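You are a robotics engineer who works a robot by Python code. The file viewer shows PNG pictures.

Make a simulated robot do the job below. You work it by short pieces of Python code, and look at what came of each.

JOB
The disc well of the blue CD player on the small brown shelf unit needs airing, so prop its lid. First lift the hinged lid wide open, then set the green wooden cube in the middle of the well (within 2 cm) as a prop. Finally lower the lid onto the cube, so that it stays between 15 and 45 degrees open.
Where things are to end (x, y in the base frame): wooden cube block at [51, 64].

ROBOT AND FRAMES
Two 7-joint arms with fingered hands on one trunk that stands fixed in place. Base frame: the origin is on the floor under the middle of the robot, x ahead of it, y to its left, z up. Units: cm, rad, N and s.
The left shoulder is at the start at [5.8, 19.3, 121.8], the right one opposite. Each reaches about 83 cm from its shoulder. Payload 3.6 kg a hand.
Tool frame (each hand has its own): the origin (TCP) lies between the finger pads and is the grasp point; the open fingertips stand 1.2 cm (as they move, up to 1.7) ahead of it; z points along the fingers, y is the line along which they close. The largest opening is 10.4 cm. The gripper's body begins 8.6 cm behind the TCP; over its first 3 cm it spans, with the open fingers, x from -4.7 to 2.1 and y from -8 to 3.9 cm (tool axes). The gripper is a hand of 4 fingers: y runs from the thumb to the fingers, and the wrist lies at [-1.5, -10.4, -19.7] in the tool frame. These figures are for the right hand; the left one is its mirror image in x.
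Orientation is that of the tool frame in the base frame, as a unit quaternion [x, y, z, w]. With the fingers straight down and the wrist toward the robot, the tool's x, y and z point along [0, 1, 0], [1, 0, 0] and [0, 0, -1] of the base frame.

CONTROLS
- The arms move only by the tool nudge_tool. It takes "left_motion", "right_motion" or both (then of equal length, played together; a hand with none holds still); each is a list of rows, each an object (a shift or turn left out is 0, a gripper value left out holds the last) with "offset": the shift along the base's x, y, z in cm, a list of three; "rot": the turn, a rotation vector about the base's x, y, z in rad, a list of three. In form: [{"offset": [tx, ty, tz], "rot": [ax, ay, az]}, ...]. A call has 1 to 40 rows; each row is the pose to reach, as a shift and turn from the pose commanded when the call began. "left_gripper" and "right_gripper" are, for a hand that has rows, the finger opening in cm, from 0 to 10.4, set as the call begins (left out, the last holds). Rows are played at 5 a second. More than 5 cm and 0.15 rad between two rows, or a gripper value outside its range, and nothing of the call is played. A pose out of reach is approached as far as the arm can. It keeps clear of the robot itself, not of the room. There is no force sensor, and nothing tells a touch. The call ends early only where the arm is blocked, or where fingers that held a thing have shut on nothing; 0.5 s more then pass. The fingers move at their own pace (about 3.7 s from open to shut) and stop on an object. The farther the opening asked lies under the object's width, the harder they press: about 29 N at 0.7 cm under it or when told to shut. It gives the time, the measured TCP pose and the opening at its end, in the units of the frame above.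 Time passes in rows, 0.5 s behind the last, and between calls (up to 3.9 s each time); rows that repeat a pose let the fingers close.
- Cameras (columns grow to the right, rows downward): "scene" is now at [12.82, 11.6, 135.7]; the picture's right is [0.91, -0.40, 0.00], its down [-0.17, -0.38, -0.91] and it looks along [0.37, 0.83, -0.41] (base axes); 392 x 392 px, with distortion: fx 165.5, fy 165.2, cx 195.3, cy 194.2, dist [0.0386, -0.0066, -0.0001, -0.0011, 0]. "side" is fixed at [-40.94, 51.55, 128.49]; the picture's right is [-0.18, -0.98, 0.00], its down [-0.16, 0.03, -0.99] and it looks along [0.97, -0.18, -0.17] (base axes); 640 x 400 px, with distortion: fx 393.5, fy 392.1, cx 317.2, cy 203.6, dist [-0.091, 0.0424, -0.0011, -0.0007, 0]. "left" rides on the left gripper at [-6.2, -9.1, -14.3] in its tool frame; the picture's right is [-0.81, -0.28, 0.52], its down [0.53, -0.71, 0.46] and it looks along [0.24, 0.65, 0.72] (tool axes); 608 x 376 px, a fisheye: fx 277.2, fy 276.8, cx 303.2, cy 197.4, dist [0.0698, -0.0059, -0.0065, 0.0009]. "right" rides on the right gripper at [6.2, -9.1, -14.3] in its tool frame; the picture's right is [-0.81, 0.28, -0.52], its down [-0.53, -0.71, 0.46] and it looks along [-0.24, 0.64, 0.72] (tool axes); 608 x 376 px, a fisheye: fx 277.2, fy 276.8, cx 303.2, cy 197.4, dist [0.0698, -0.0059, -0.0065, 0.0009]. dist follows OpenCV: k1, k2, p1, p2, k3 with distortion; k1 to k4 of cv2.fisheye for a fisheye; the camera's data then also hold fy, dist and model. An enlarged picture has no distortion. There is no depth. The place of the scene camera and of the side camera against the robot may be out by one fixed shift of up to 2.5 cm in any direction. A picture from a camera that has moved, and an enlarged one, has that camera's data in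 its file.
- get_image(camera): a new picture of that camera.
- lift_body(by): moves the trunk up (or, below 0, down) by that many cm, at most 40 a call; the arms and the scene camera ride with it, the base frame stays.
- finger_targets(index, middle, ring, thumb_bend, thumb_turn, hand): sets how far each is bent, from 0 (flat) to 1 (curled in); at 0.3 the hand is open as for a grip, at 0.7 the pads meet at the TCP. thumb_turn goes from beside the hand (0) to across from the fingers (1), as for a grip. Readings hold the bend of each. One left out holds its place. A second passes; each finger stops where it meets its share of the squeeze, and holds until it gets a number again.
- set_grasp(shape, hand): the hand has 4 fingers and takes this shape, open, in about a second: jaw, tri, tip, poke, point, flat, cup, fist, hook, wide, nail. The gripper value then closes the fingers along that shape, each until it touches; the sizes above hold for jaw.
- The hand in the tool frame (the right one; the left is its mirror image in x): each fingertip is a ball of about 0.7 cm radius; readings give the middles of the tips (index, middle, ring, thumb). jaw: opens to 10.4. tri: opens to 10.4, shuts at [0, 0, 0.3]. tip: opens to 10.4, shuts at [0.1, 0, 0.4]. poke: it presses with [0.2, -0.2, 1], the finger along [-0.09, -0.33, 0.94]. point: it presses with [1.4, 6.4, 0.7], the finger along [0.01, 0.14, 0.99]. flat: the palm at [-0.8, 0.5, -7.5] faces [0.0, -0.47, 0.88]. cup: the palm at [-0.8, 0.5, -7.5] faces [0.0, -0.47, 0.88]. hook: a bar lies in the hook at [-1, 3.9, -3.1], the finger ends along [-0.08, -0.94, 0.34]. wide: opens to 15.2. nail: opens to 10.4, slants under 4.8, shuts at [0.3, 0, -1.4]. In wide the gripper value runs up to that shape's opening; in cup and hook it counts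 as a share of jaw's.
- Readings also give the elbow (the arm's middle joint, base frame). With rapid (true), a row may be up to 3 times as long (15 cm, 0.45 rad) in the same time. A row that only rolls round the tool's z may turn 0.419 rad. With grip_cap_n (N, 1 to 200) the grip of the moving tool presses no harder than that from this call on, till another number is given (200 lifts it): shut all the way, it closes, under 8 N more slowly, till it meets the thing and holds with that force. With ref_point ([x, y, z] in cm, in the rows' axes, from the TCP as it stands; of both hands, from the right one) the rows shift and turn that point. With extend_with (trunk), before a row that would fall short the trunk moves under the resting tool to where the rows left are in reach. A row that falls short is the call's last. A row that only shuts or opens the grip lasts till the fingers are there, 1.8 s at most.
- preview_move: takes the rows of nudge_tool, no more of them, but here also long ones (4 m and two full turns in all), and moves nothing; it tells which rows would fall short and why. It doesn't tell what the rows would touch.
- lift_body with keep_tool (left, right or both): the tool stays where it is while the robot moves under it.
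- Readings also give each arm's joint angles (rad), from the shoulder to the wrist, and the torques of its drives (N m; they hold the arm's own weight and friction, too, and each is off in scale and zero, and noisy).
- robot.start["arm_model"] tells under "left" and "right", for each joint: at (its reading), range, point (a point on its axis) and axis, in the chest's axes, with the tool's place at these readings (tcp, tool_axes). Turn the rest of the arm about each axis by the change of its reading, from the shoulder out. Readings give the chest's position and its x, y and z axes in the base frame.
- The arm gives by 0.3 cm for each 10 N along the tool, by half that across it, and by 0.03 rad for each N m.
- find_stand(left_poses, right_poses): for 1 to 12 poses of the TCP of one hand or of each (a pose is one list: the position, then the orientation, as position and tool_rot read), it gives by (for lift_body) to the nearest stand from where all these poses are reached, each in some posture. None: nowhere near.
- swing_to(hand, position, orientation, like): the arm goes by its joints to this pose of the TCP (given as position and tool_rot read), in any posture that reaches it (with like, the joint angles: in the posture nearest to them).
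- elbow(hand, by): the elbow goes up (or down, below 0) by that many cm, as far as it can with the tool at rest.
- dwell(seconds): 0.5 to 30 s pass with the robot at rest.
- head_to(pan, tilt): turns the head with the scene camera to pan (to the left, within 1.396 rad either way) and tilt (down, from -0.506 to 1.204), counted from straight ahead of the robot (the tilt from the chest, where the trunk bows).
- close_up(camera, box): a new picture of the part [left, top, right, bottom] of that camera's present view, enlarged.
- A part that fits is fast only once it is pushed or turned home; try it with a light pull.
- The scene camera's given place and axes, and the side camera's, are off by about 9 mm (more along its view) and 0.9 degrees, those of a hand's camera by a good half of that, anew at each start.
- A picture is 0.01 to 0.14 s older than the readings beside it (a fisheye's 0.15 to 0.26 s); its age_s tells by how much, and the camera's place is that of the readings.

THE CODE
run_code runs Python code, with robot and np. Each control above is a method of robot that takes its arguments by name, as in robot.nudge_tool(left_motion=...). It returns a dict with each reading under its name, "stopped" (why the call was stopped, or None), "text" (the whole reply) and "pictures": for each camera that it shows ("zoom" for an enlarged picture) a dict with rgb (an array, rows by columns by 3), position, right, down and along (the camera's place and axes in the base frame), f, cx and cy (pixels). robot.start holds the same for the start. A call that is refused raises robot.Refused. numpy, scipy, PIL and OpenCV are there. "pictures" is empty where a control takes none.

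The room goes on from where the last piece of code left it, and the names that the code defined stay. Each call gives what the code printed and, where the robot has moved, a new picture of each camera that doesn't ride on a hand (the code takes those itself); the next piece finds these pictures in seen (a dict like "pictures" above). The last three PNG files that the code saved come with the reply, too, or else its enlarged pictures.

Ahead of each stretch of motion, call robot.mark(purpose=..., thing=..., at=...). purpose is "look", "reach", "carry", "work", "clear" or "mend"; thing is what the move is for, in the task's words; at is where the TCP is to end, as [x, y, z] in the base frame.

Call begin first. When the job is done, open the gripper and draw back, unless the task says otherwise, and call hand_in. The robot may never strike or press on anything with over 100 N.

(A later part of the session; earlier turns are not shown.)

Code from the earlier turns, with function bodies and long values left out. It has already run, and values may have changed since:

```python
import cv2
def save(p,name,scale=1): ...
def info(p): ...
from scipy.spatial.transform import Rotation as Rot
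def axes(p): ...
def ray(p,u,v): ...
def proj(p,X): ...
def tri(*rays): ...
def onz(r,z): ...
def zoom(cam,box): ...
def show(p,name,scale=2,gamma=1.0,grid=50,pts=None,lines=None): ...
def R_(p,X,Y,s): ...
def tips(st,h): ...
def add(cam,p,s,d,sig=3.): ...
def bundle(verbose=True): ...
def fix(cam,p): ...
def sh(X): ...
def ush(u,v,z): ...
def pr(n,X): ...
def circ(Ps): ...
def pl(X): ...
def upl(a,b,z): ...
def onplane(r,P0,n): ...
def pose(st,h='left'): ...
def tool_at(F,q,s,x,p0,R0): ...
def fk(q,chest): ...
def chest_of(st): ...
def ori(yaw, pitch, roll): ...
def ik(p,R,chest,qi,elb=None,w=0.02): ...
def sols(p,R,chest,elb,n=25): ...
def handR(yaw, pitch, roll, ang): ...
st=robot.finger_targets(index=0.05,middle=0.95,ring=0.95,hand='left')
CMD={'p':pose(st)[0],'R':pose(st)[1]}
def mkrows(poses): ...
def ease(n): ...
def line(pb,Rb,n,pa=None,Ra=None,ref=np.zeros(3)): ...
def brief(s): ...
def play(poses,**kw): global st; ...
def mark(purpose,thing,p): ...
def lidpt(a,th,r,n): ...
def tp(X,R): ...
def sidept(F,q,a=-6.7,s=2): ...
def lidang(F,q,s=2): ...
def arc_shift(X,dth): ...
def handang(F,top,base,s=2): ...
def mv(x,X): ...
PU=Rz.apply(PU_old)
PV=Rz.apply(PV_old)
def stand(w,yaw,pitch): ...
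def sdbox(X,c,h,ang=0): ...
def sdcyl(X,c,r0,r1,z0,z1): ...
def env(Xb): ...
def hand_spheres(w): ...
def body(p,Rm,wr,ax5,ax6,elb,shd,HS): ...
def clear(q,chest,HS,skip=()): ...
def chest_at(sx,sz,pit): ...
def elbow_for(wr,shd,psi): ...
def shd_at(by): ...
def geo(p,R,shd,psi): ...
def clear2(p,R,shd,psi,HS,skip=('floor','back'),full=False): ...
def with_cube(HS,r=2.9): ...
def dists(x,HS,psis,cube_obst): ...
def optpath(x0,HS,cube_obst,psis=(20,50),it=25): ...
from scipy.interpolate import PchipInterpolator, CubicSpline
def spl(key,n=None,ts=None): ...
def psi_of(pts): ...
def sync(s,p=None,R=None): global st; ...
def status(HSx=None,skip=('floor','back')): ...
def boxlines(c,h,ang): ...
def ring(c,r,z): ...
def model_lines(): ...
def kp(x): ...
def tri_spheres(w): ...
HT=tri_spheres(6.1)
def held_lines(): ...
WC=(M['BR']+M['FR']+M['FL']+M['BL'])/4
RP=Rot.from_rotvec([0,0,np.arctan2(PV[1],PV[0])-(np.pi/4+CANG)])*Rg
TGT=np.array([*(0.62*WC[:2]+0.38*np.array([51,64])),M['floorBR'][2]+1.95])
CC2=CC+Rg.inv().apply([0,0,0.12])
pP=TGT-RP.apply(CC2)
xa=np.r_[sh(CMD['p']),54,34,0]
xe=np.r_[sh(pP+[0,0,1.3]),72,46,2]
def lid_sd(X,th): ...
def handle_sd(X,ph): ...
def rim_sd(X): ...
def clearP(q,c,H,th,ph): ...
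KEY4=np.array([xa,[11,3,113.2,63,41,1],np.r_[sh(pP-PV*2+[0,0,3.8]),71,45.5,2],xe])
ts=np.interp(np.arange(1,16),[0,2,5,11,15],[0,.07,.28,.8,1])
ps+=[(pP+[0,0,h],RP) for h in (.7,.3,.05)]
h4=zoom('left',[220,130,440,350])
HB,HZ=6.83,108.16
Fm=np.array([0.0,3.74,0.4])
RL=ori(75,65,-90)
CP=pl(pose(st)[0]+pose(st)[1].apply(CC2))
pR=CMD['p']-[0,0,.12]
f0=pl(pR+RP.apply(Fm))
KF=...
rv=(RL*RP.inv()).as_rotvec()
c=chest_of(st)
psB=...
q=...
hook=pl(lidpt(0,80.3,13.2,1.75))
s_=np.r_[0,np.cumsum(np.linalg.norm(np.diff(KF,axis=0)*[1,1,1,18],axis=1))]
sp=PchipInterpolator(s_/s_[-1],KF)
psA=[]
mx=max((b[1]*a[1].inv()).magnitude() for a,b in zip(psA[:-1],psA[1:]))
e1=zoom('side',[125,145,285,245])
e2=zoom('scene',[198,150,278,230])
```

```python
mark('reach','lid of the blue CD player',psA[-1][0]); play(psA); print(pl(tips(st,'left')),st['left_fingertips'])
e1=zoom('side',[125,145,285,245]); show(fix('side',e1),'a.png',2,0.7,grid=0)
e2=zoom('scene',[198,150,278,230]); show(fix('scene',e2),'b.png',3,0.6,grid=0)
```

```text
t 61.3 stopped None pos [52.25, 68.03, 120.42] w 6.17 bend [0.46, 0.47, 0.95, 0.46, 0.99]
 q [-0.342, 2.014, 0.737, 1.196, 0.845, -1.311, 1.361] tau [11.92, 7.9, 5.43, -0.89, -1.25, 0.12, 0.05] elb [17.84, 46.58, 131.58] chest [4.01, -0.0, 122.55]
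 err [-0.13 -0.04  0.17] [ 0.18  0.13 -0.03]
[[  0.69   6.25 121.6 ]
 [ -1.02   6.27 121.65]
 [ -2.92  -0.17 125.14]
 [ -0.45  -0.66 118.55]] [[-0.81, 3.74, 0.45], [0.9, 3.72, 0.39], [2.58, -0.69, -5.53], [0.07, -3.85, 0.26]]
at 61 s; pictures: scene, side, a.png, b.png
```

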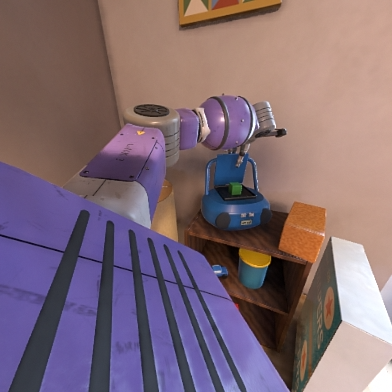

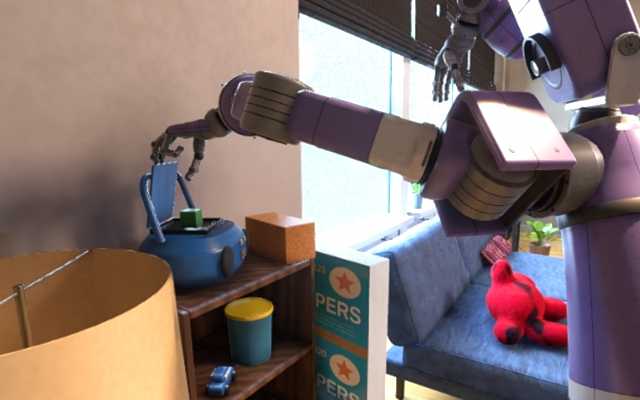

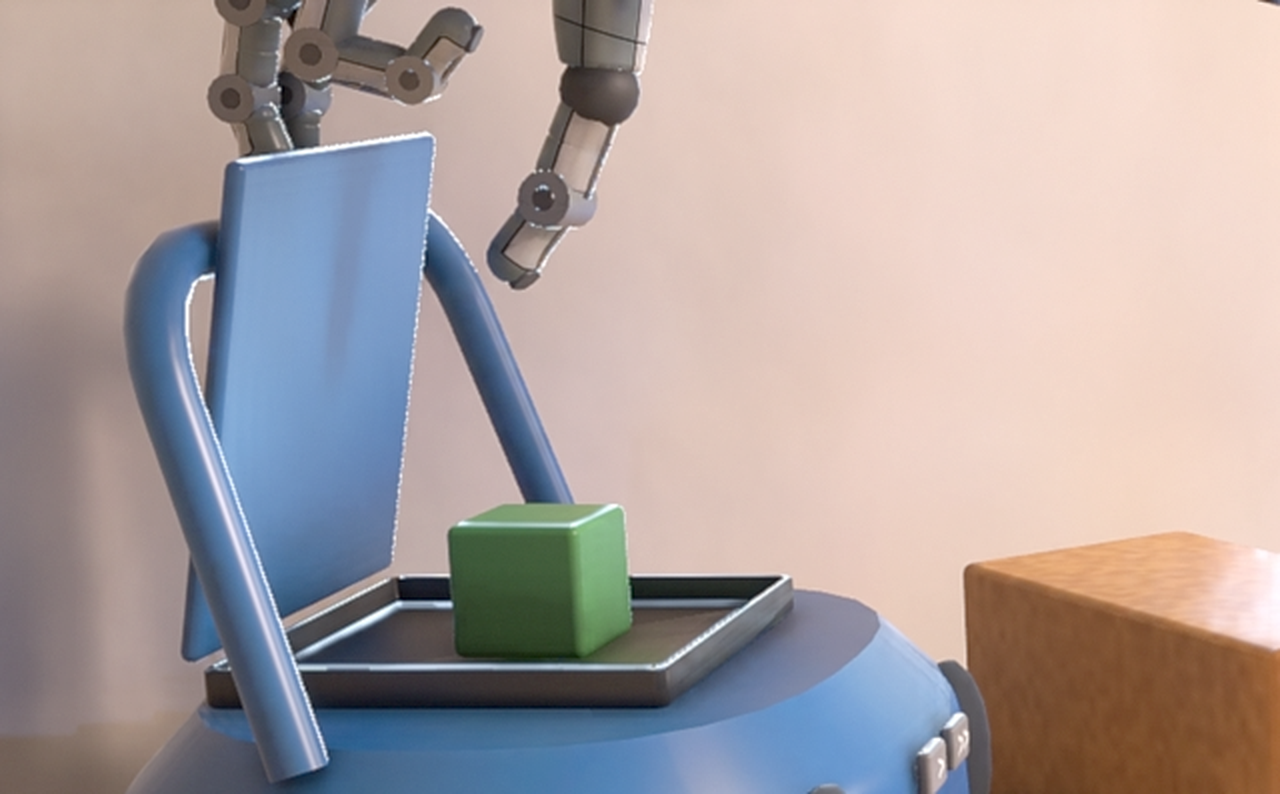

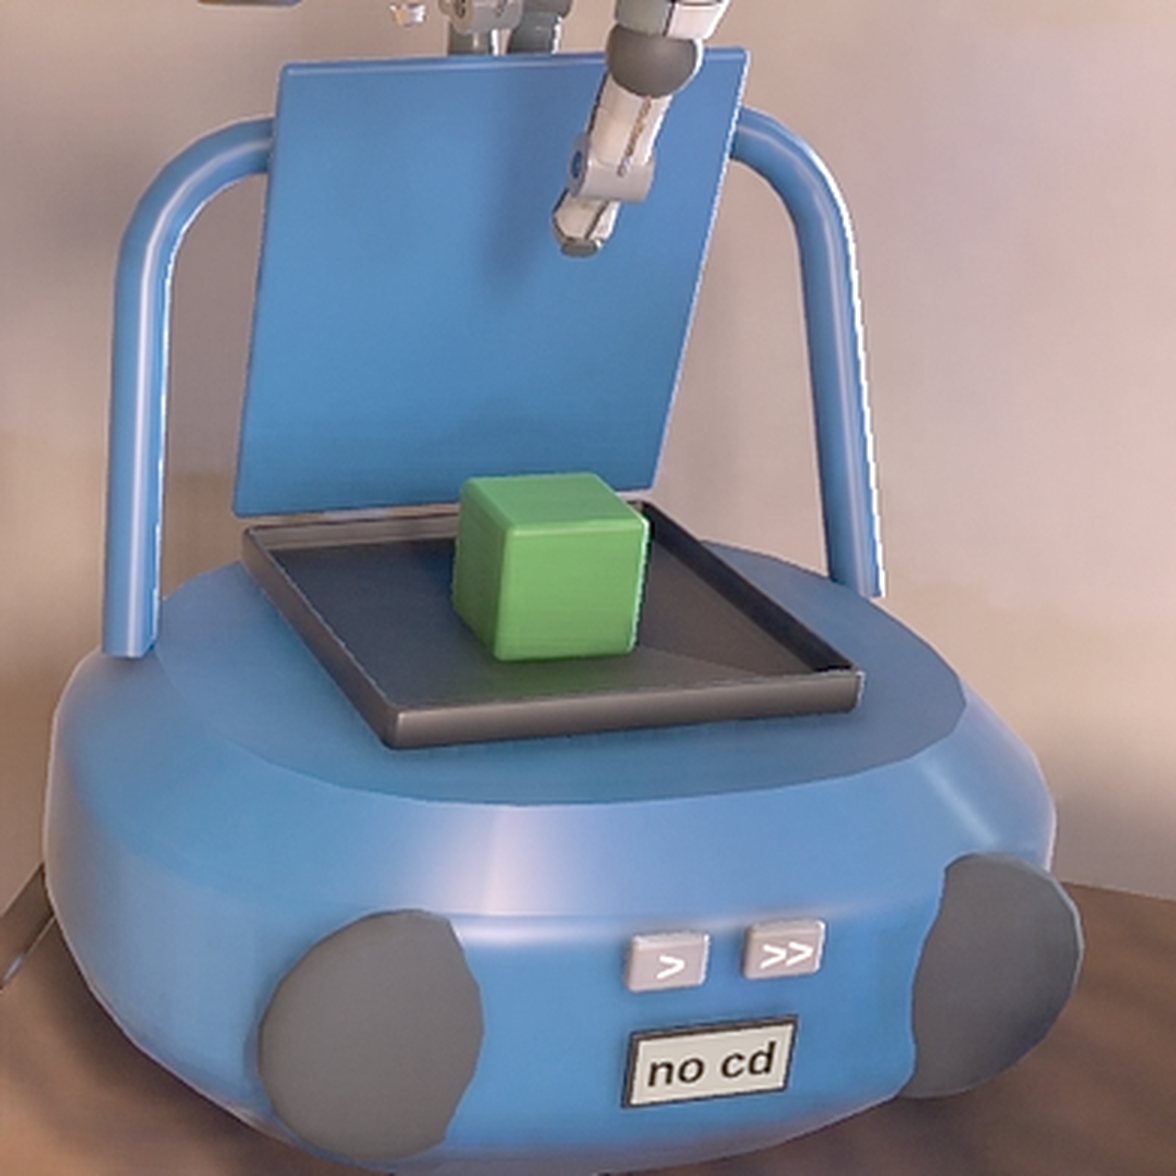

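```python
F1,F2=fix('side',e1),fix('scene',e2); Cq={}
for k,a,b in [('TFL',(574,527),(512,530)),('TFR',(621,508),(644,522)),('TBL',(453,528),(466,481)),('TBR',(503,506),(592,475)),('BFL',(582,653),(499,656)),('BFR',(630,624),(632,650))]:
    Cq[k],e=tri(R_(F1,*a,2),R_(F2,*b,3)); print(k,Cq[k],pl(Cq[k]),np.round(e,2))
cc=sum(Cq[k] for k in ['TFL','TFR','TBL','TBR'])/4; print('cube',cc,pl(cc),'from well centre',np.linalg.norm(cc[:2]-WC[:2]),'from [51,64]',np.linalg.norm(cc[:2]-[51,64]))
db,dzz=HB-(pl(cc)[1]+1.93),106.76+3.87-HZ; thc=np.degrees(np.arctan2(dzz,db)+np.arcsin(.3/np.hypot(db,dzz))); print('contact angle',thc)
side_open=e1
seq=[(80,13.15),(77,13.05),(73,12.9),(68,12.75),(62,12.6),(56,12.5),(50,12.5),(44,12.5),(39,12.5),(35,12.5),(32,12.5),(thc+2.2,12.5),(thc+0.6,12.5)]
psB=[(lidpt(0,th,r,1.0)-RL.apply(Fm),RL) for th,r in seq]
mark('work','lid of the blue CD player',psB[-1][0]); play(psB); print(pl(tips(st,'left')),st['left_fingertips'])
e1=zoom('side',[125,145,285,245]); show(fix('side',e1),'a.png',2,0.7,grid=0)
e4=zoom('side',[145,185,235,241]); show(fix('side',e4),'b.png',2,0.6,grid=0)
```

```text
TFL [ 49.21  63.32 110.83] [ -2.16  -2.57 110.83] [0.04 0.04]
TFR [ 52.79  62.38 110.75] [  1.54  -2.67 110.75] [0.01 0.01]
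TBL [ 50.18  66.86 110.82] [ -2.01   1.1  110.82] [0. 0.]
TBR [ 53.77  65.95 110.78] [  1.7    1.02 110.78] [0.01 0.01]
BFL [ 49.2   63.33 107.1 ] [ -2.17  -2.55 107.1 ] [0. 0.]
BFR [ 52.84  62.32 107.08] [  1.61  -2.73 107.08] [0.04 0.04]
cube [ 51.49  64.63 110.79] [ -0.23  -0.78 110.79] from well centre 0.854979359084448 from [51,64] 0.7937865120664808
contact angle 26.279767497145926
t 64.4 stopped None pos [50.11, 58.17, 113.72] w 6.29 bend [0.45, 0.46, 0.95, 0.46, 0.99]
 q [-0.323, 1.925, 0.679, 1.684, 0.737, -1.578, 1.703] tau [9.24, 7.09, 5.26, -0.31, -0.06, 0.02, 0.0] elb [15.84, 47.93, 129.43] chest [3.98, -0.01, 122.55]
 err [0.01 0.04 0.23] [ 0.5  -0.16  0.03]
[[  0.79  -3.67 114.96]
 [ -0.94  -3.64 115.06]
 [ -2.81 -10.29 118.41]
 [ -0.31 -10.74 111.83]] [[-0.79, 3.91, 0.49], [0.94, 3.92, 0.39], [2.58, -0.69, -5.53], [0.07, -3.85, 0.26]]
at 64 s; pictures: scene, side, a.png, b.png
```

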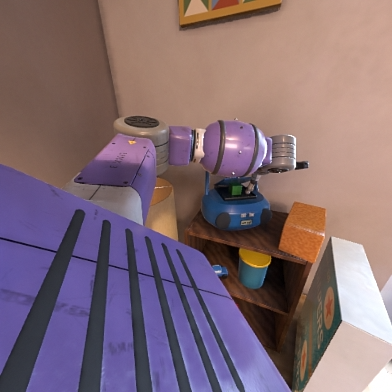

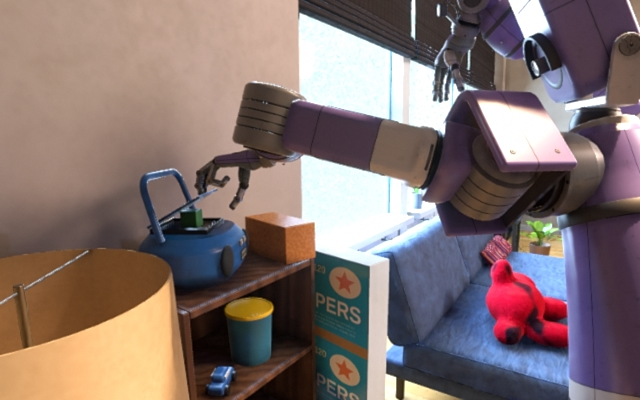

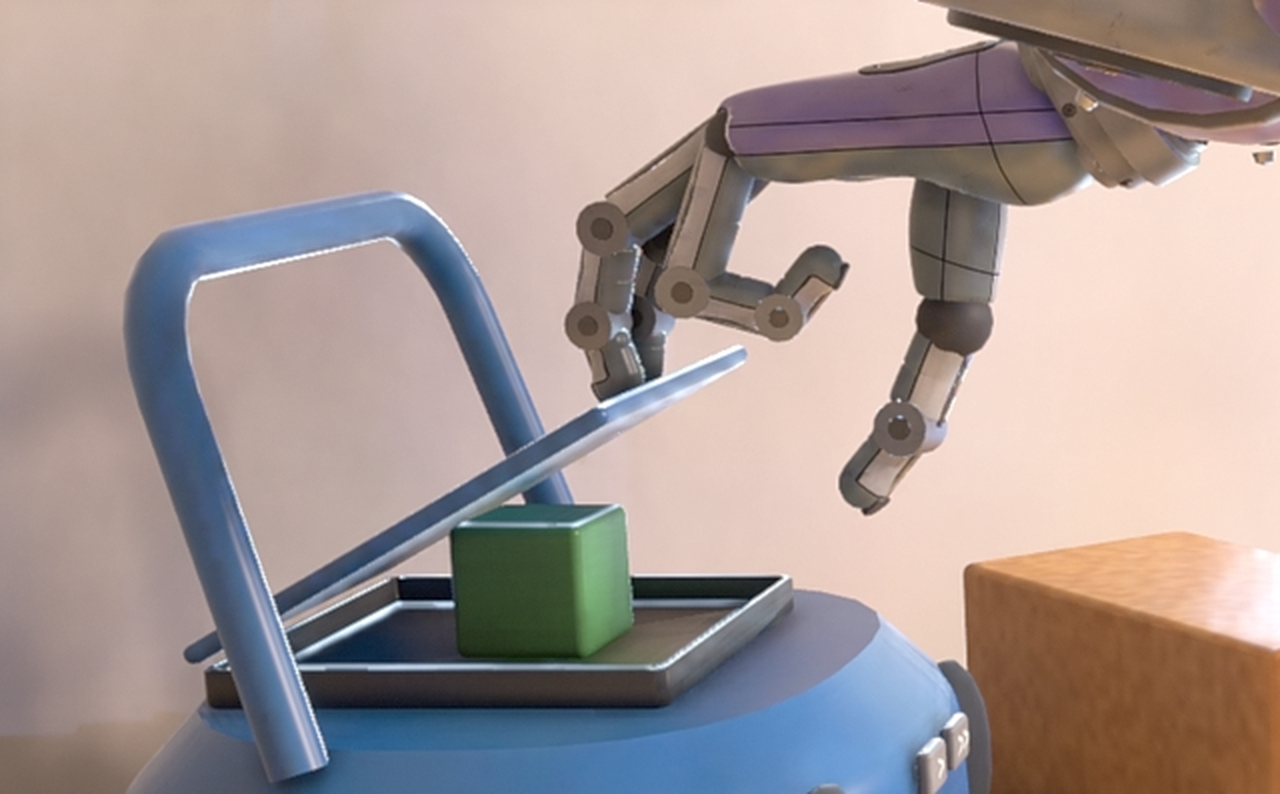

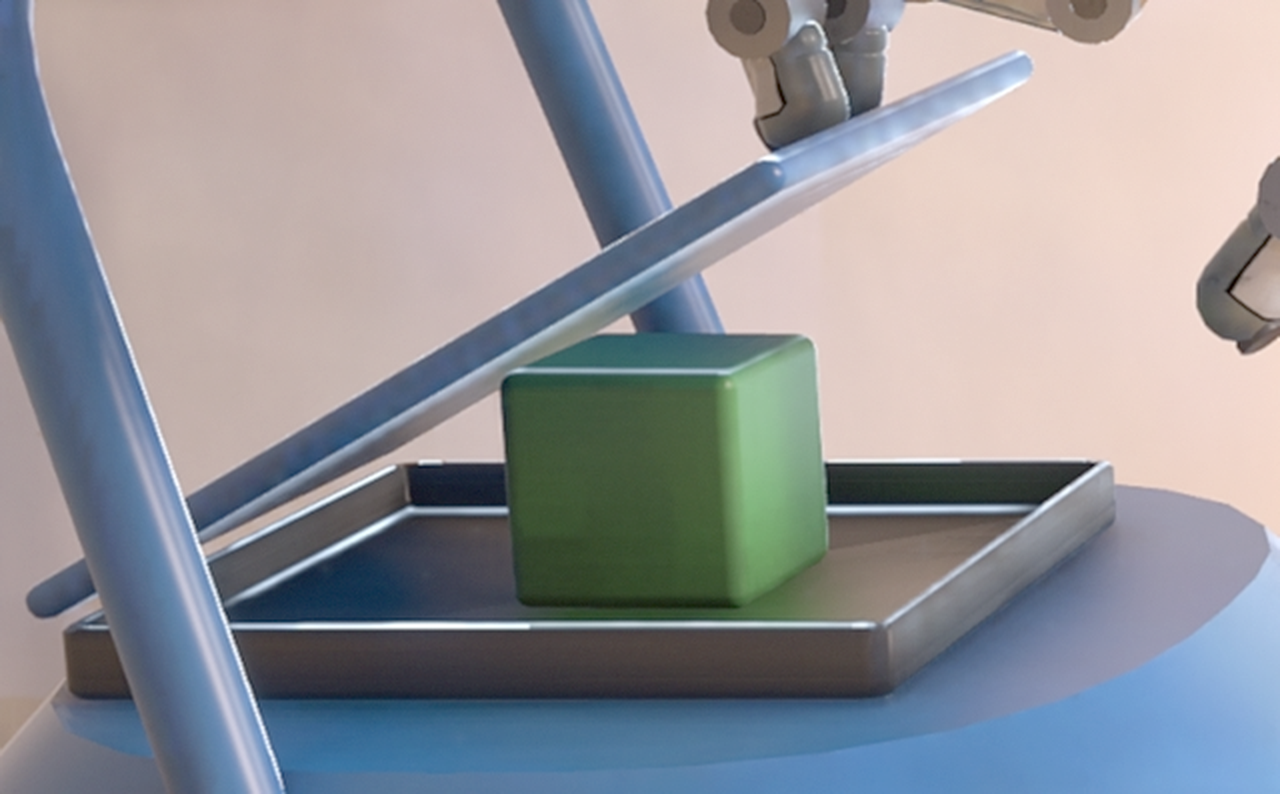

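```python
F4=fix('side',e4)
h=sidept(F4,(43,601),-6.75); e=sidept(F4,(768,176),-6.75); th=np.degrees(np.arctan2(e[2]-h[2],h[1]-e[1])); print(h,e,th)
for nm,qq,a in [('cube BL edge',(509,371),-2.0),('cube BR edge',(598,334),1.7)]:
    x=sidept(F4,qq,a); t=np.radians(th); print(nm,x,'gap',-((x[1]-h[1])*np.sin(t)+(x[2]-h[2])*np.cos(t))-0.3)
g=lambda p,b:cv2.cvtColor(p['rgb'],cv2.COLOR_RGB2GRAY)[b[1]:b[3],b[0]:b[2]].astype(np.float32)
for nm,b in [('cube',(215,270,325,331)),('rim',(325,280,410,360))]:
    M_=np.eye(2,3,dtype=np.float32); _,M_=cv2.findTransformECC(g(side_open,b),g(e1,b),M_,cv2.MOTION_TRANSLATION); print(nm,M_[:,2]*95/e1['f'])
e3=robot.get_image(camera='left')['pictures']['left']; show(fix('left',e3),'a.png',2,0.55,grid=0)
u,v=proj(fix('left',e3),upl(0,0.5,110.5))[0]; print(u,v)
h4=zoom('left',[int(u-50),int(v-50),int(u+50),int(v+50)]); show(fix('left',h4),'b.png',2,0.45,grid=0)
```

```text
[ -6.75   6.81 108.16] [ -6.75  -5.13 114.85] 29.264329218891078
cube BL edge [ -2.     1.07 110.9 ] gap 0.11272002381471574
cube BR edge [  1.7    0.99 110.83] gap 0.2099435259862273
cube [0.05 0.  ]
rim [0. 0.]
316.2176981949475 222.13143691479874
at 64 s; pictures: a.png, b.png
```

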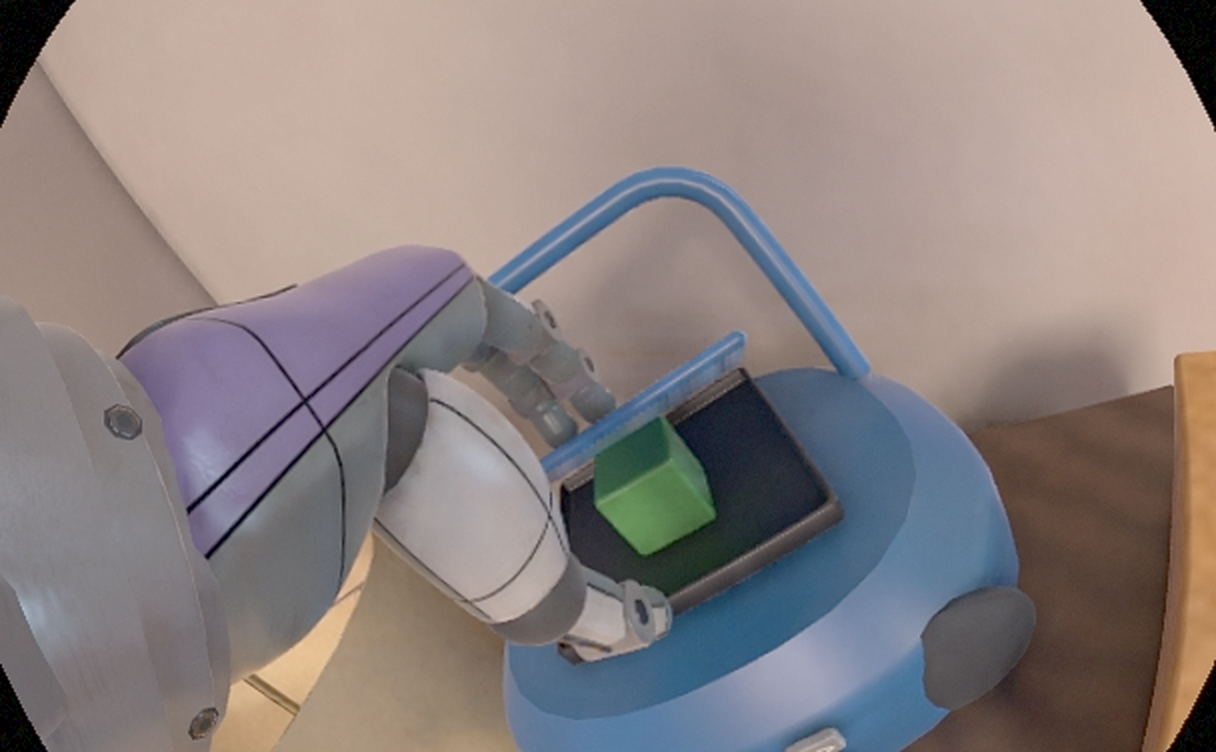

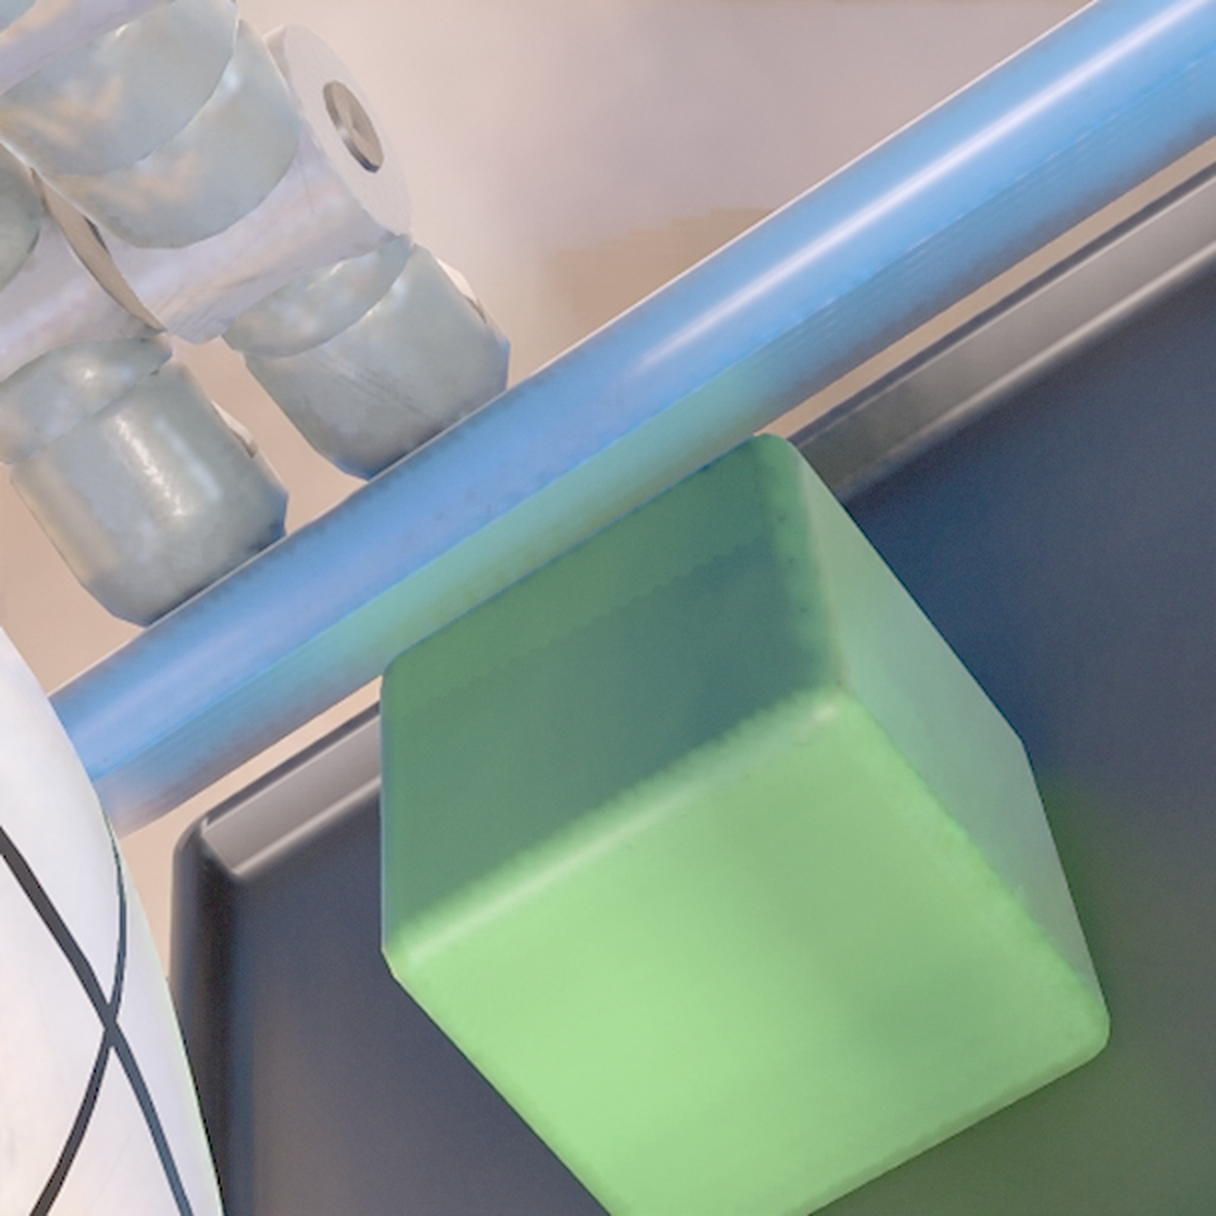

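```python
def fpath(K,n):
    K=np.array(K,float); s_=np.r_[0,np.cumsum(np.linalg.norm(np.diff(K,axis=0),axis=1))]
    return [(upl(*x)-RL.apply(Fm),RL) for x in PchipInterpolator(s_/s_[-1],K)(ease(n))]
def hpt(ph,r,n): t=np.radians(ph); return np.array([0,2.02+r*np.sin(t)+n*np.cos(t),106.1+r*np.cos(t)-n*np.sin(t)])
side_rest=e1
f0=pl(CMD['p']+RL.apply(Fm))
psC=fpath([f0,[0,-3.0,118.3],[0,-0.8,121.6],[0,4.5,122.6],[0,7.4,121.6],[0,7.95,119.1]],13)
phs=[15.5,13,10,7,4,1.7,0,-0.9]
psD=[(upl(*hpt(ph,13.8,1.42))-RL.apply(Fm),RL) for ph in phs]
HR=(HT[0]+['ringDIP','ringT'],np.r_[HT[1],[[2.6,-0.3,-3.9],[2.58,-0.69,-5.53]]],np.r_[HT[2],.85,.75])
q=np.array(st['left_joint angles']); c=chest_of(st); ok=True
for i,((p,R),ph) in enumerate(zip(psC+psD,[15.7]*13+phs)):
    q,e=ik(p,R,c,q); cl=sorted(clear(q,c,HR)+clearP(q,c,HR,29.3,ph))[:3]; print(pl(p+R.apply(Fm)),round(e,2),cl)
    if 1<=i<13 and cl[0][0]<0.35: ok=False
r=robot.preview_move(left_motion=mkrows(psC+psD)); print(r['text'],ok)
if ok and 'every row is in reach' in r['text']:
    mark('reach','carry handle of the blue CD player',psC[-1][0]); play(psC); print(pl(tips(st,'left')))
    e1=zoom('side',[125,145,285,245]); show(fix('side',e1),'a.png',2,0.7,grid=0)
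```

```text
[  0.    -3.78 115.43] 0.0 [(0.1, 'lid', 'idxtip'), (5.0, 'player', 'thtip'), (5.4, 'rim', 'thtip')]
[ -0.    -3.57 116.5 ] 0.0 [(1.2, 'lid', 'idxtip'), (6.0, 'player', 'thtip'), (6.1, 'rim', 'thtip')]
[  0.    -3.18 117.8 ] 0.0 [(2.5, 'lid', 'idxtip'), (7.1, 'rim', 'thtip'), (7.3, 'player', 'thtip')]
[ -0.    -2.57 119.32] 0.0 [(3.3, 'lid', 'thtip'), (6.8, 'handle', 'midtip'), (8.2, 'rim', 'thtip')]
[  0.    -1.57 120.97] 0.0 [(3.3, 'lid', 'thtip'), (6.0, 'handle', 'midtip'), (9.6, 'rim', 'thtip')]
[  0.    -0.24 121.82] 0.0 [(3.1, 'lid', 'thtip'), (4.9, 'handle', 'midtip'), (10.3, 'rim', 'thtip')]
[ -0.    1.6 122.3] 0.0 [(3.1, 'lid', 'thtip'), (3.5, 'handle', 'midtip'), (9.7, 'back', 'idxtip')]
[ -0.     3.6  122.57] 0.0 [(2.3, 'handle', 'midtip'), (3.9, 'lid', 'thtip'), (8.0, 'back', 'idxtip')]
[  0.     5.44 122.49] 0.0 [(1.6, 'handle', 'midtip'), (4.7, 'lid', 'thtip'), (6.5, 'back', 'idxtip')]
[ -0.     7.07 121.89] 0.0 [(1.3, 'handle', 'idxtip'), (5.0, 'lid', 'thtip'), (5.1, 'back', 'idxtip')]
[  0.     7.65 121.07] 0.0 [(1.0, 'handle', 'idxtip'), (4.5, 'lid', 'thtip'), (4.6, 'back', 'idxtip')]
[  0.     7.9  119.97] 0.0 [(0.7, 'handle', 'idxtip'), (3.7, 'lid', 'thtip'), (4.4, 'back', 'idxtip')]
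[  0.     7.95 119.1 ] 0.0 [(0.3, 'handle', 'idxtip'), (3.0, 'lid', 'thtip'), (4.3, 'back', 'idxtip')]
[  0.     7.08 119.02] 0.0 [(-0.4, 'handle', 'idxtip'), (2.5, 'lid', 'thtip'), (5.1, 'back', 'idxtip')]
[  0.     6.51 119.23] 0.0 [(-0.4, 'handle', 'idxtip'), (2.4, 'lid', 'thtip'), (5.6, 'back', 'idxtip')]
[ -0.     5.81 119.44] 0.0 [(-0.3, 'handle', 'idxtip'), (2.2, 'lid', 'thtip'), (6.1, 'back', 'idxtip')]
[  0.     5.11 119.62] 0.0 [(-0.2, 'handle', 'idxtip'), (2.0, 'lid', 'thtip'), (6.7, 'back', 'idxtip')]
[ -0.     4.4  119.77] 0.0 [(-0.2, 'handle', 'idxtip'), (1.8, 'lid', 'thtip'), (7.3, 'back', 'idxtip')]
[ -0.     3.85 119.85] 0.0 [(-0.1, 'handle', 'idxtip'), (1.6, 'lid', 'thtip'), (7.8, 'back', 'idxtip')]
[  0.     3.44 119.9 ] 0.0 [(-0.1, 'handle', 'idxtip'), (1.5, 'lid', 'thtip'), (8.2, 'back', 'idxtip')]
[ -0.     3.22 119.92] 0.0 [(-0.1, 'handle', 'idxtip'), (1.4, 'lid', 'thtip'), (8.3, 'back', 'idxtip')]
every row is in reach
left fingertips at the last pose, as now bent (base frame): [[53.4, 68.4, 120.1], [51.7, 68.8, 120.1], [48.4, 62.7, 123.5], [50.8, 61.8, 116.9]] False
at 64 s; pictures: scene, side
```

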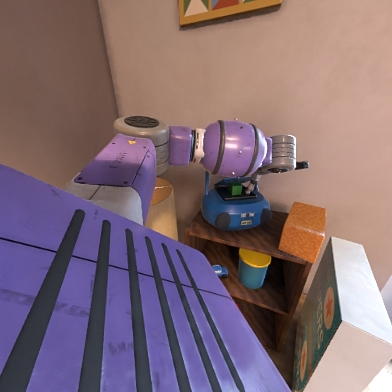

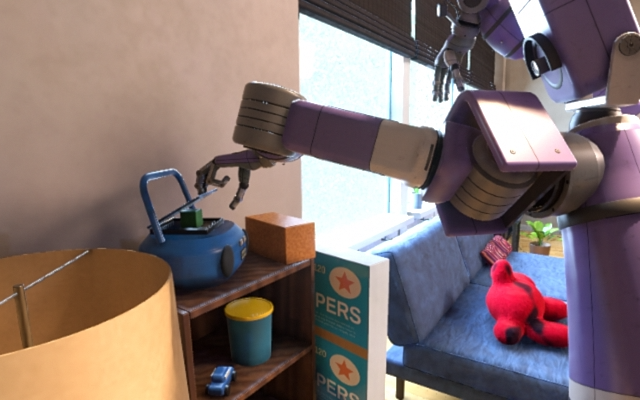

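```python
psC=fpath([f0,[0,-3.0,118.3],[0,-0.8,121.6],[0,4.5,122.6],[0,7.4,121.6],[0,7.95,118.95]],13)
psD=[(upl(*hpt(ph,13.6,1.42))-RL.apply(Fm),RL) for ph in [15.5,13,10,7,4,1.8,0.3,-0.5]]
mark('reach','carry handle of the blue CD player',psC[-1][0]); play(psC); tt=pl(tips(st,'left')); print(tt)
if st['stopped'] is None and tt[0,1]>7.4 and tt[0,2]<119.5:
    mark('work','carry handle of the blue CD player',psD[-1][0]); play(psD); print(pl(tips(st,'left')))
e1=zoom('side',[125,145,285,245]); show(fix('side',e1),'a.png',2,0.7,grid=0)
```

```text
t 67.4 stopped None pos [52.57, 69.62, 117.82] w 6.05 bend [0.47, 0.47, 0.95, 0.47, 0.99]
 q [-0.393, 2.014, 0.696, 1.148, 0.852, -1.225, 1.398] tau [11.91, 7.59, 5.16, -1.04, -1.2, 0.09, 0.05] elb [18.36, 46.71, 130.58] chest [4.0, -0.0, 122.55]
 err [-0.18 -0.03  0.09] [ 0.17 -0.07 -0.2 ]
[[  0.6    7.8  118.99]
 [ -1.05   7.9  119.  ]
 [ -2.99   1.46 122.53]
 [ -0.5    0.96 115.95]]
t 69.5 stopped None pos [51.58, 65.08, 118.53] w 6.09 bend [0.46, 0.47, 0.95, 0.47, 0.99]
 q [-0.335, 1.963, 0.742, 1.367, 0.784, -1.403, 1.461] tau [11.31, 8.31, 5.88, -0.88, -0.92, 0.04, 0.0] elb [16.55, 47.12, 130.59] chest [3.99, -0.11, 122.7]
 err [-0.13 -0.05  0.04] [ 0.17 -0.09 -0.09]
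[[  0.67   3.28 119.76]
 [ -1.01   3.25 119.71]
 [ -2.93  -3.2  123.24]
 [ -0.44  -3.69 116.66]]
at 69 s; pictures: scene, side, a.png
```

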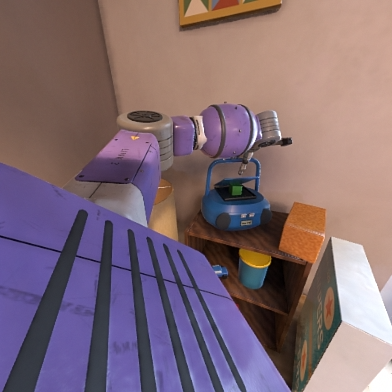

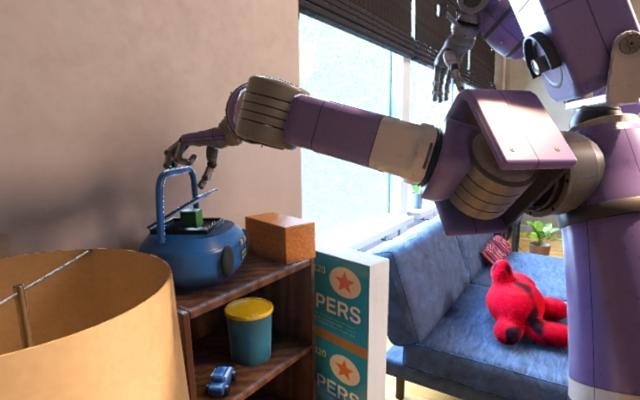

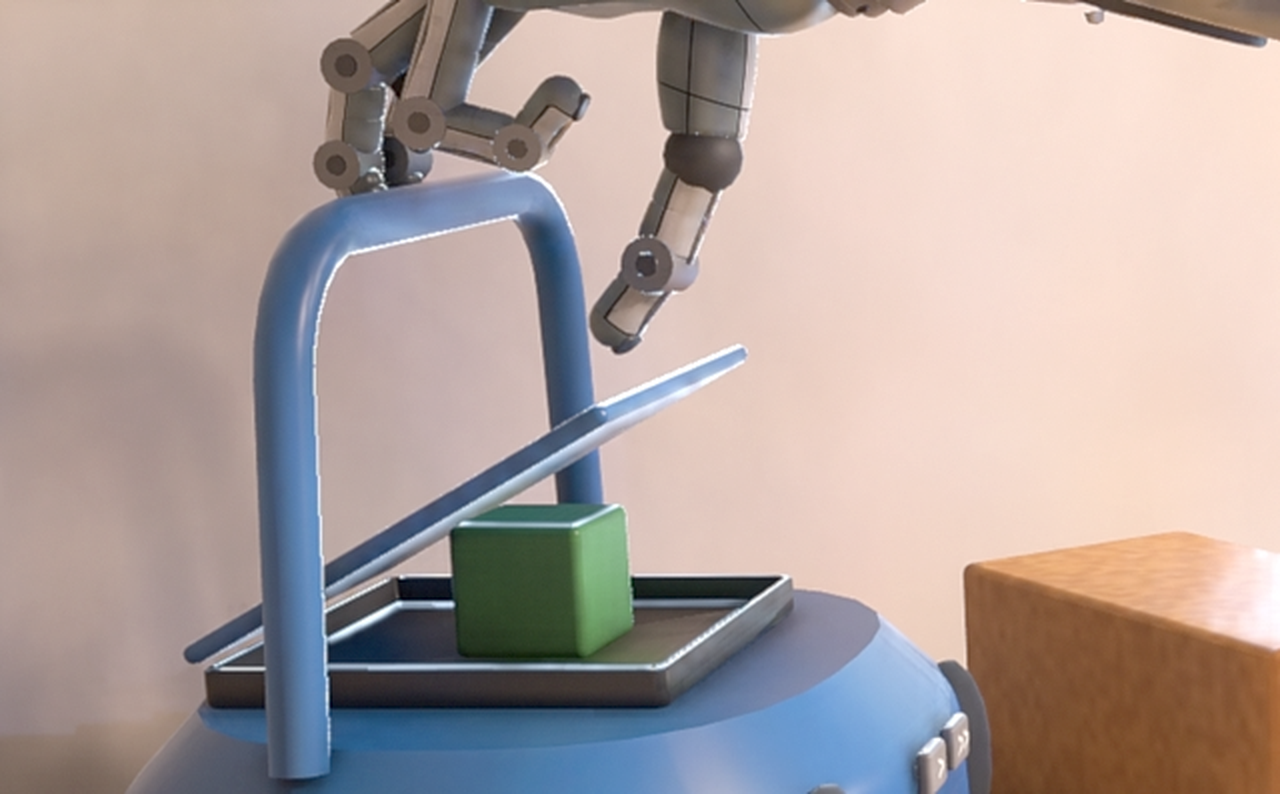

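```python
print(handang(fix('side',e1),(285,340),(299,772))[0])
f0=pl(CMD['p']+RL.apply(Fm))
K=[[0,3.65,120.6],[0,3.9,122.0],[0,3.5,123.8],[0,2.2,125.5],[0,0,126.7],[0,-2.8,127.5],[0,-5.8,128],[0,-8.5,128.3],[0,-10.6,128.5],[0,-11.8,128.5]]
psE=[(upl(*x)-RL.apply(Fm),RL) for x in K]
r=robot.preview_move(left_motion=mkrows(psE)); print(r['text'])
if 'every row is in reach' in r['text']:
    mark('clear','blue CD player',psE[-1][0]); play(psE,left_gripper=10.4)
e1=zoom('side',[125,145,285,245]); show(fix('side',e1),'a.png',2,0.7,grid=0)
e5=zoom('side',[145,185,235,241]); show(fix('side',e5),'b.png',2,0.6,grid=0)
e2=zoom('scene',[170,140,340,310]); show(fix('scene',e2),'c.png',3,0.7,grid=0)
for nm,b in [('cube',(240,185,420,308)),('rim',(420,235,570,355)),('lid',(440,15,530,70))]:
    b=(345,85,430,125) if nm=='lid' else b
    M_=np.eye(2,3,dtype=np.float32); _,M_=cv2.findTransformECC(g(e4,b),g(e5,b),M_,cv2.MOTION_TRANSLATION); print(nm,np.round(M_[:,2]*95/e5['f'],3).tolist())
```

```text
-0.6887375611510492
every row is in reach
left fingertips at the last pose, as now bent (base frame): [[50.0, 53.6, 128.6], [48.3, 54.0, 128.6], [45.0, 48.1, 132.1], [47.4, 47.1, 125.5]]
t 71.9 stopped None pos [48.18, 50.41, 127.48] w 9.67 bend [0.32, 0.3, 0.95, 0.35, 0.98]
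 q [-0.122, 2.084, 0.813, 1.73, 0.937, -1.854, 1.573] tau [10.73, 6.84, 5.54, -1.55, -1.12, -0.01, 0.0] elb [16.28, 45.29, 135.88] chest [3.99, -0.13, 122.7]
 err [-0.14  0.01  0.2 ] [ 0.38 -0.21 -0.22]
cube [-0.0010000000474974513, 0.003000000026077032]
rim [0.0010000000474974513, -0.0010000000474974513]
lid [-0.014000000432133675, -0.024000000208616257]
at 74 s; pictures: scene, side, a.png, b.png, c.png
```

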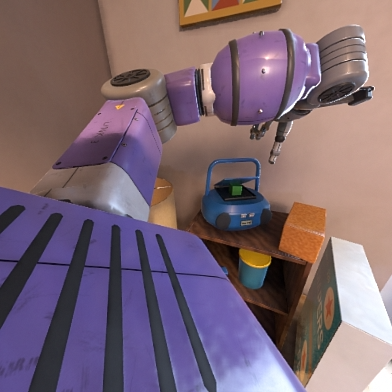

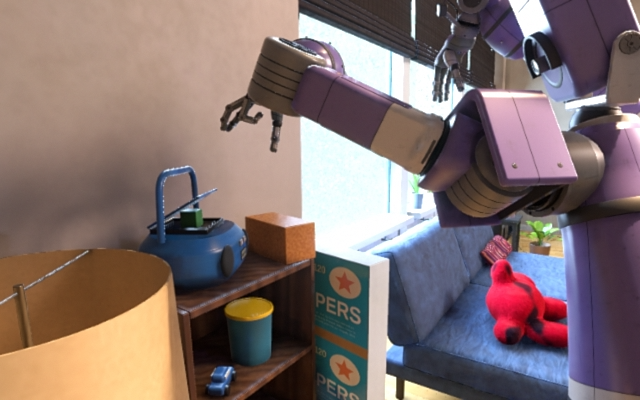

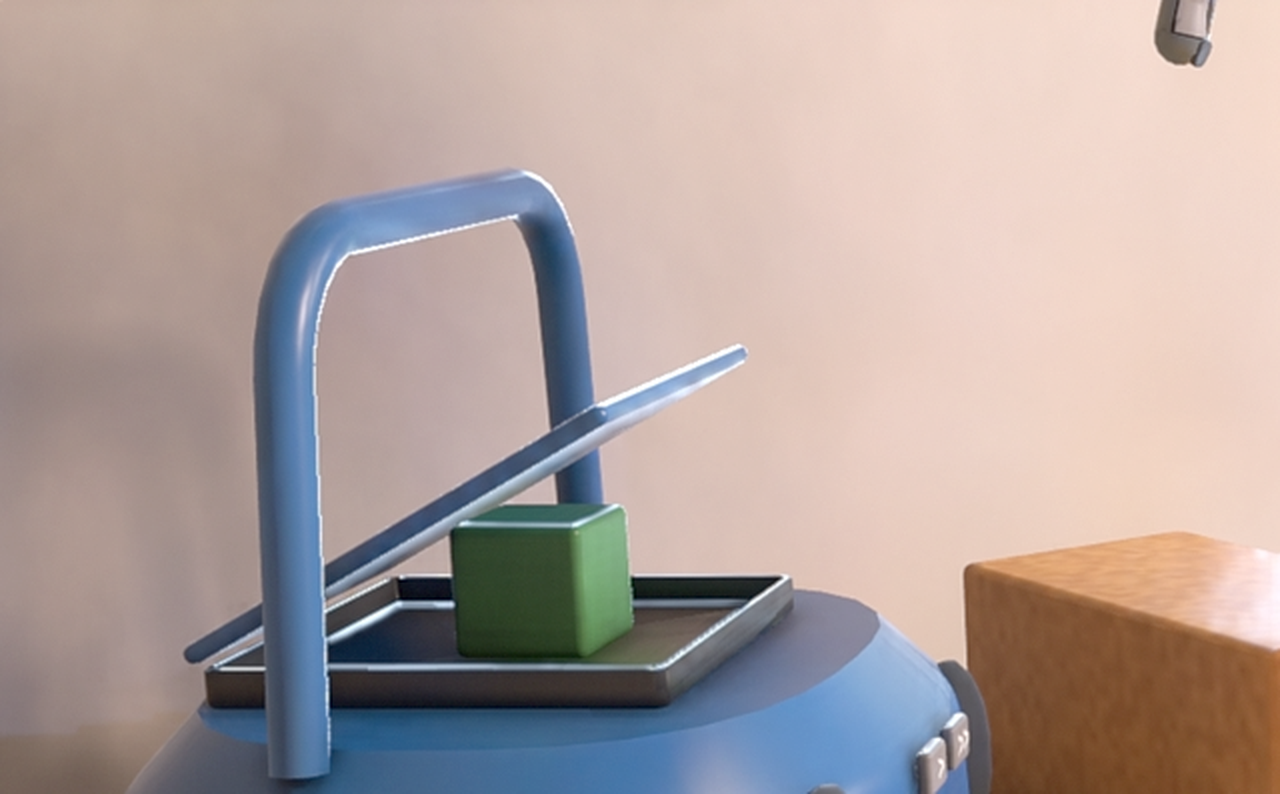

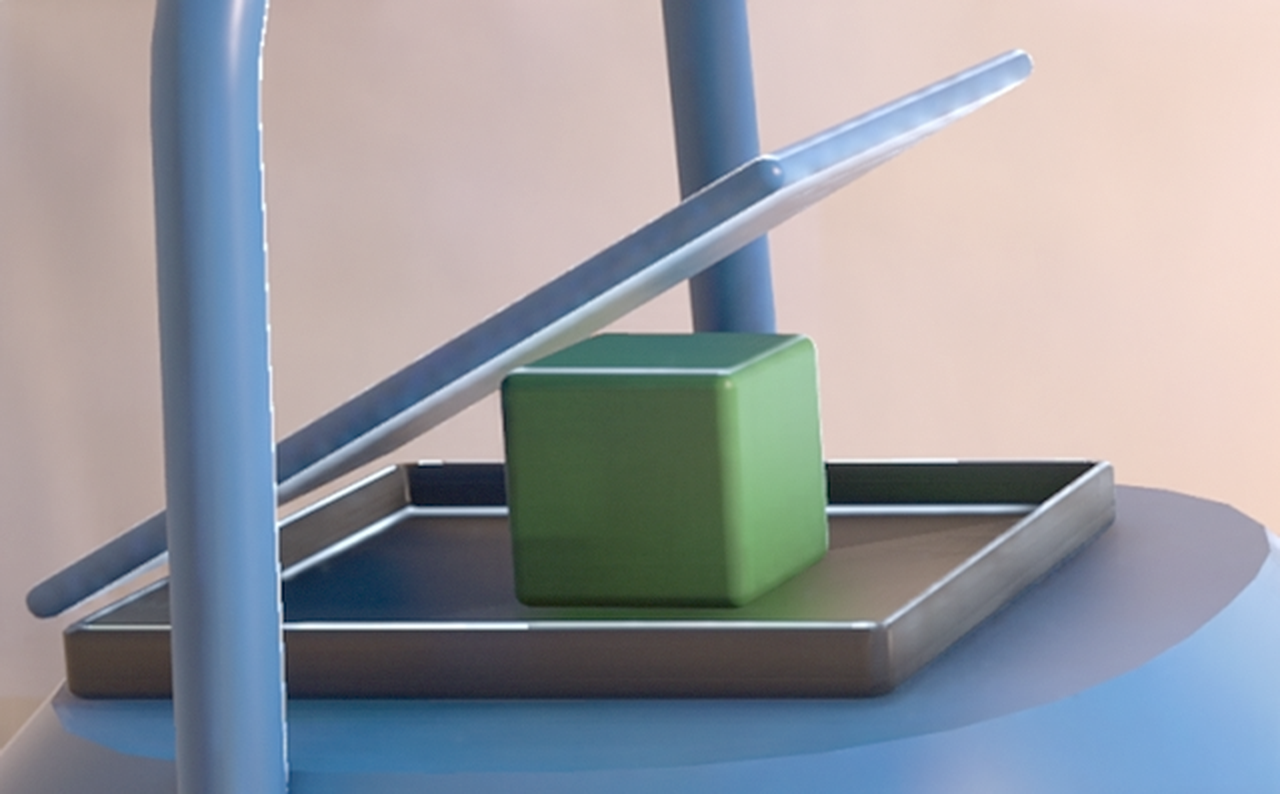

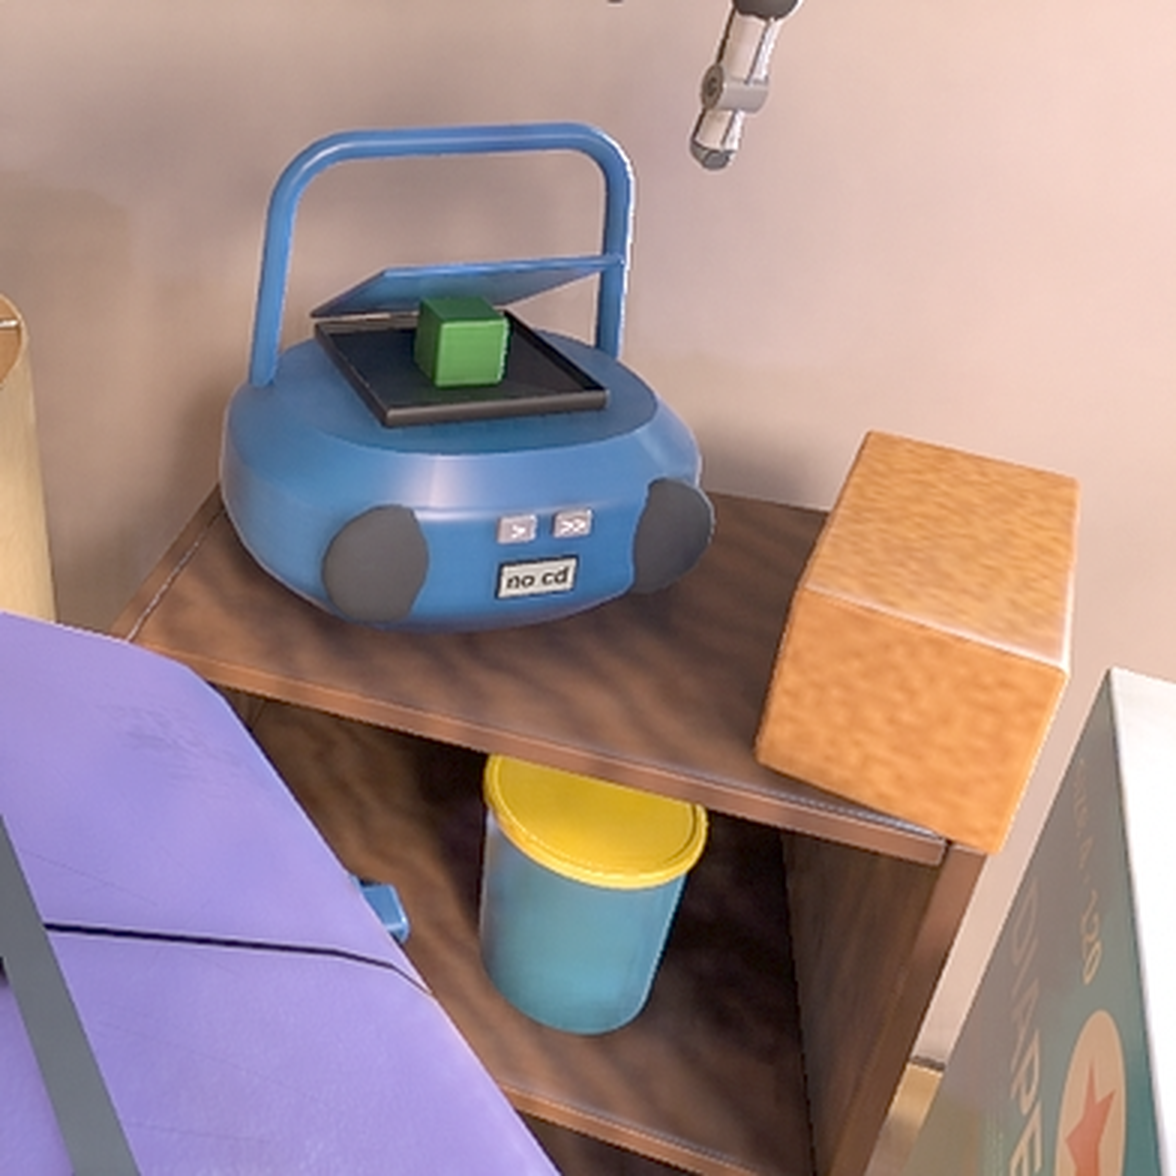

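Request:
hand_in()

```text
Handed in.
```

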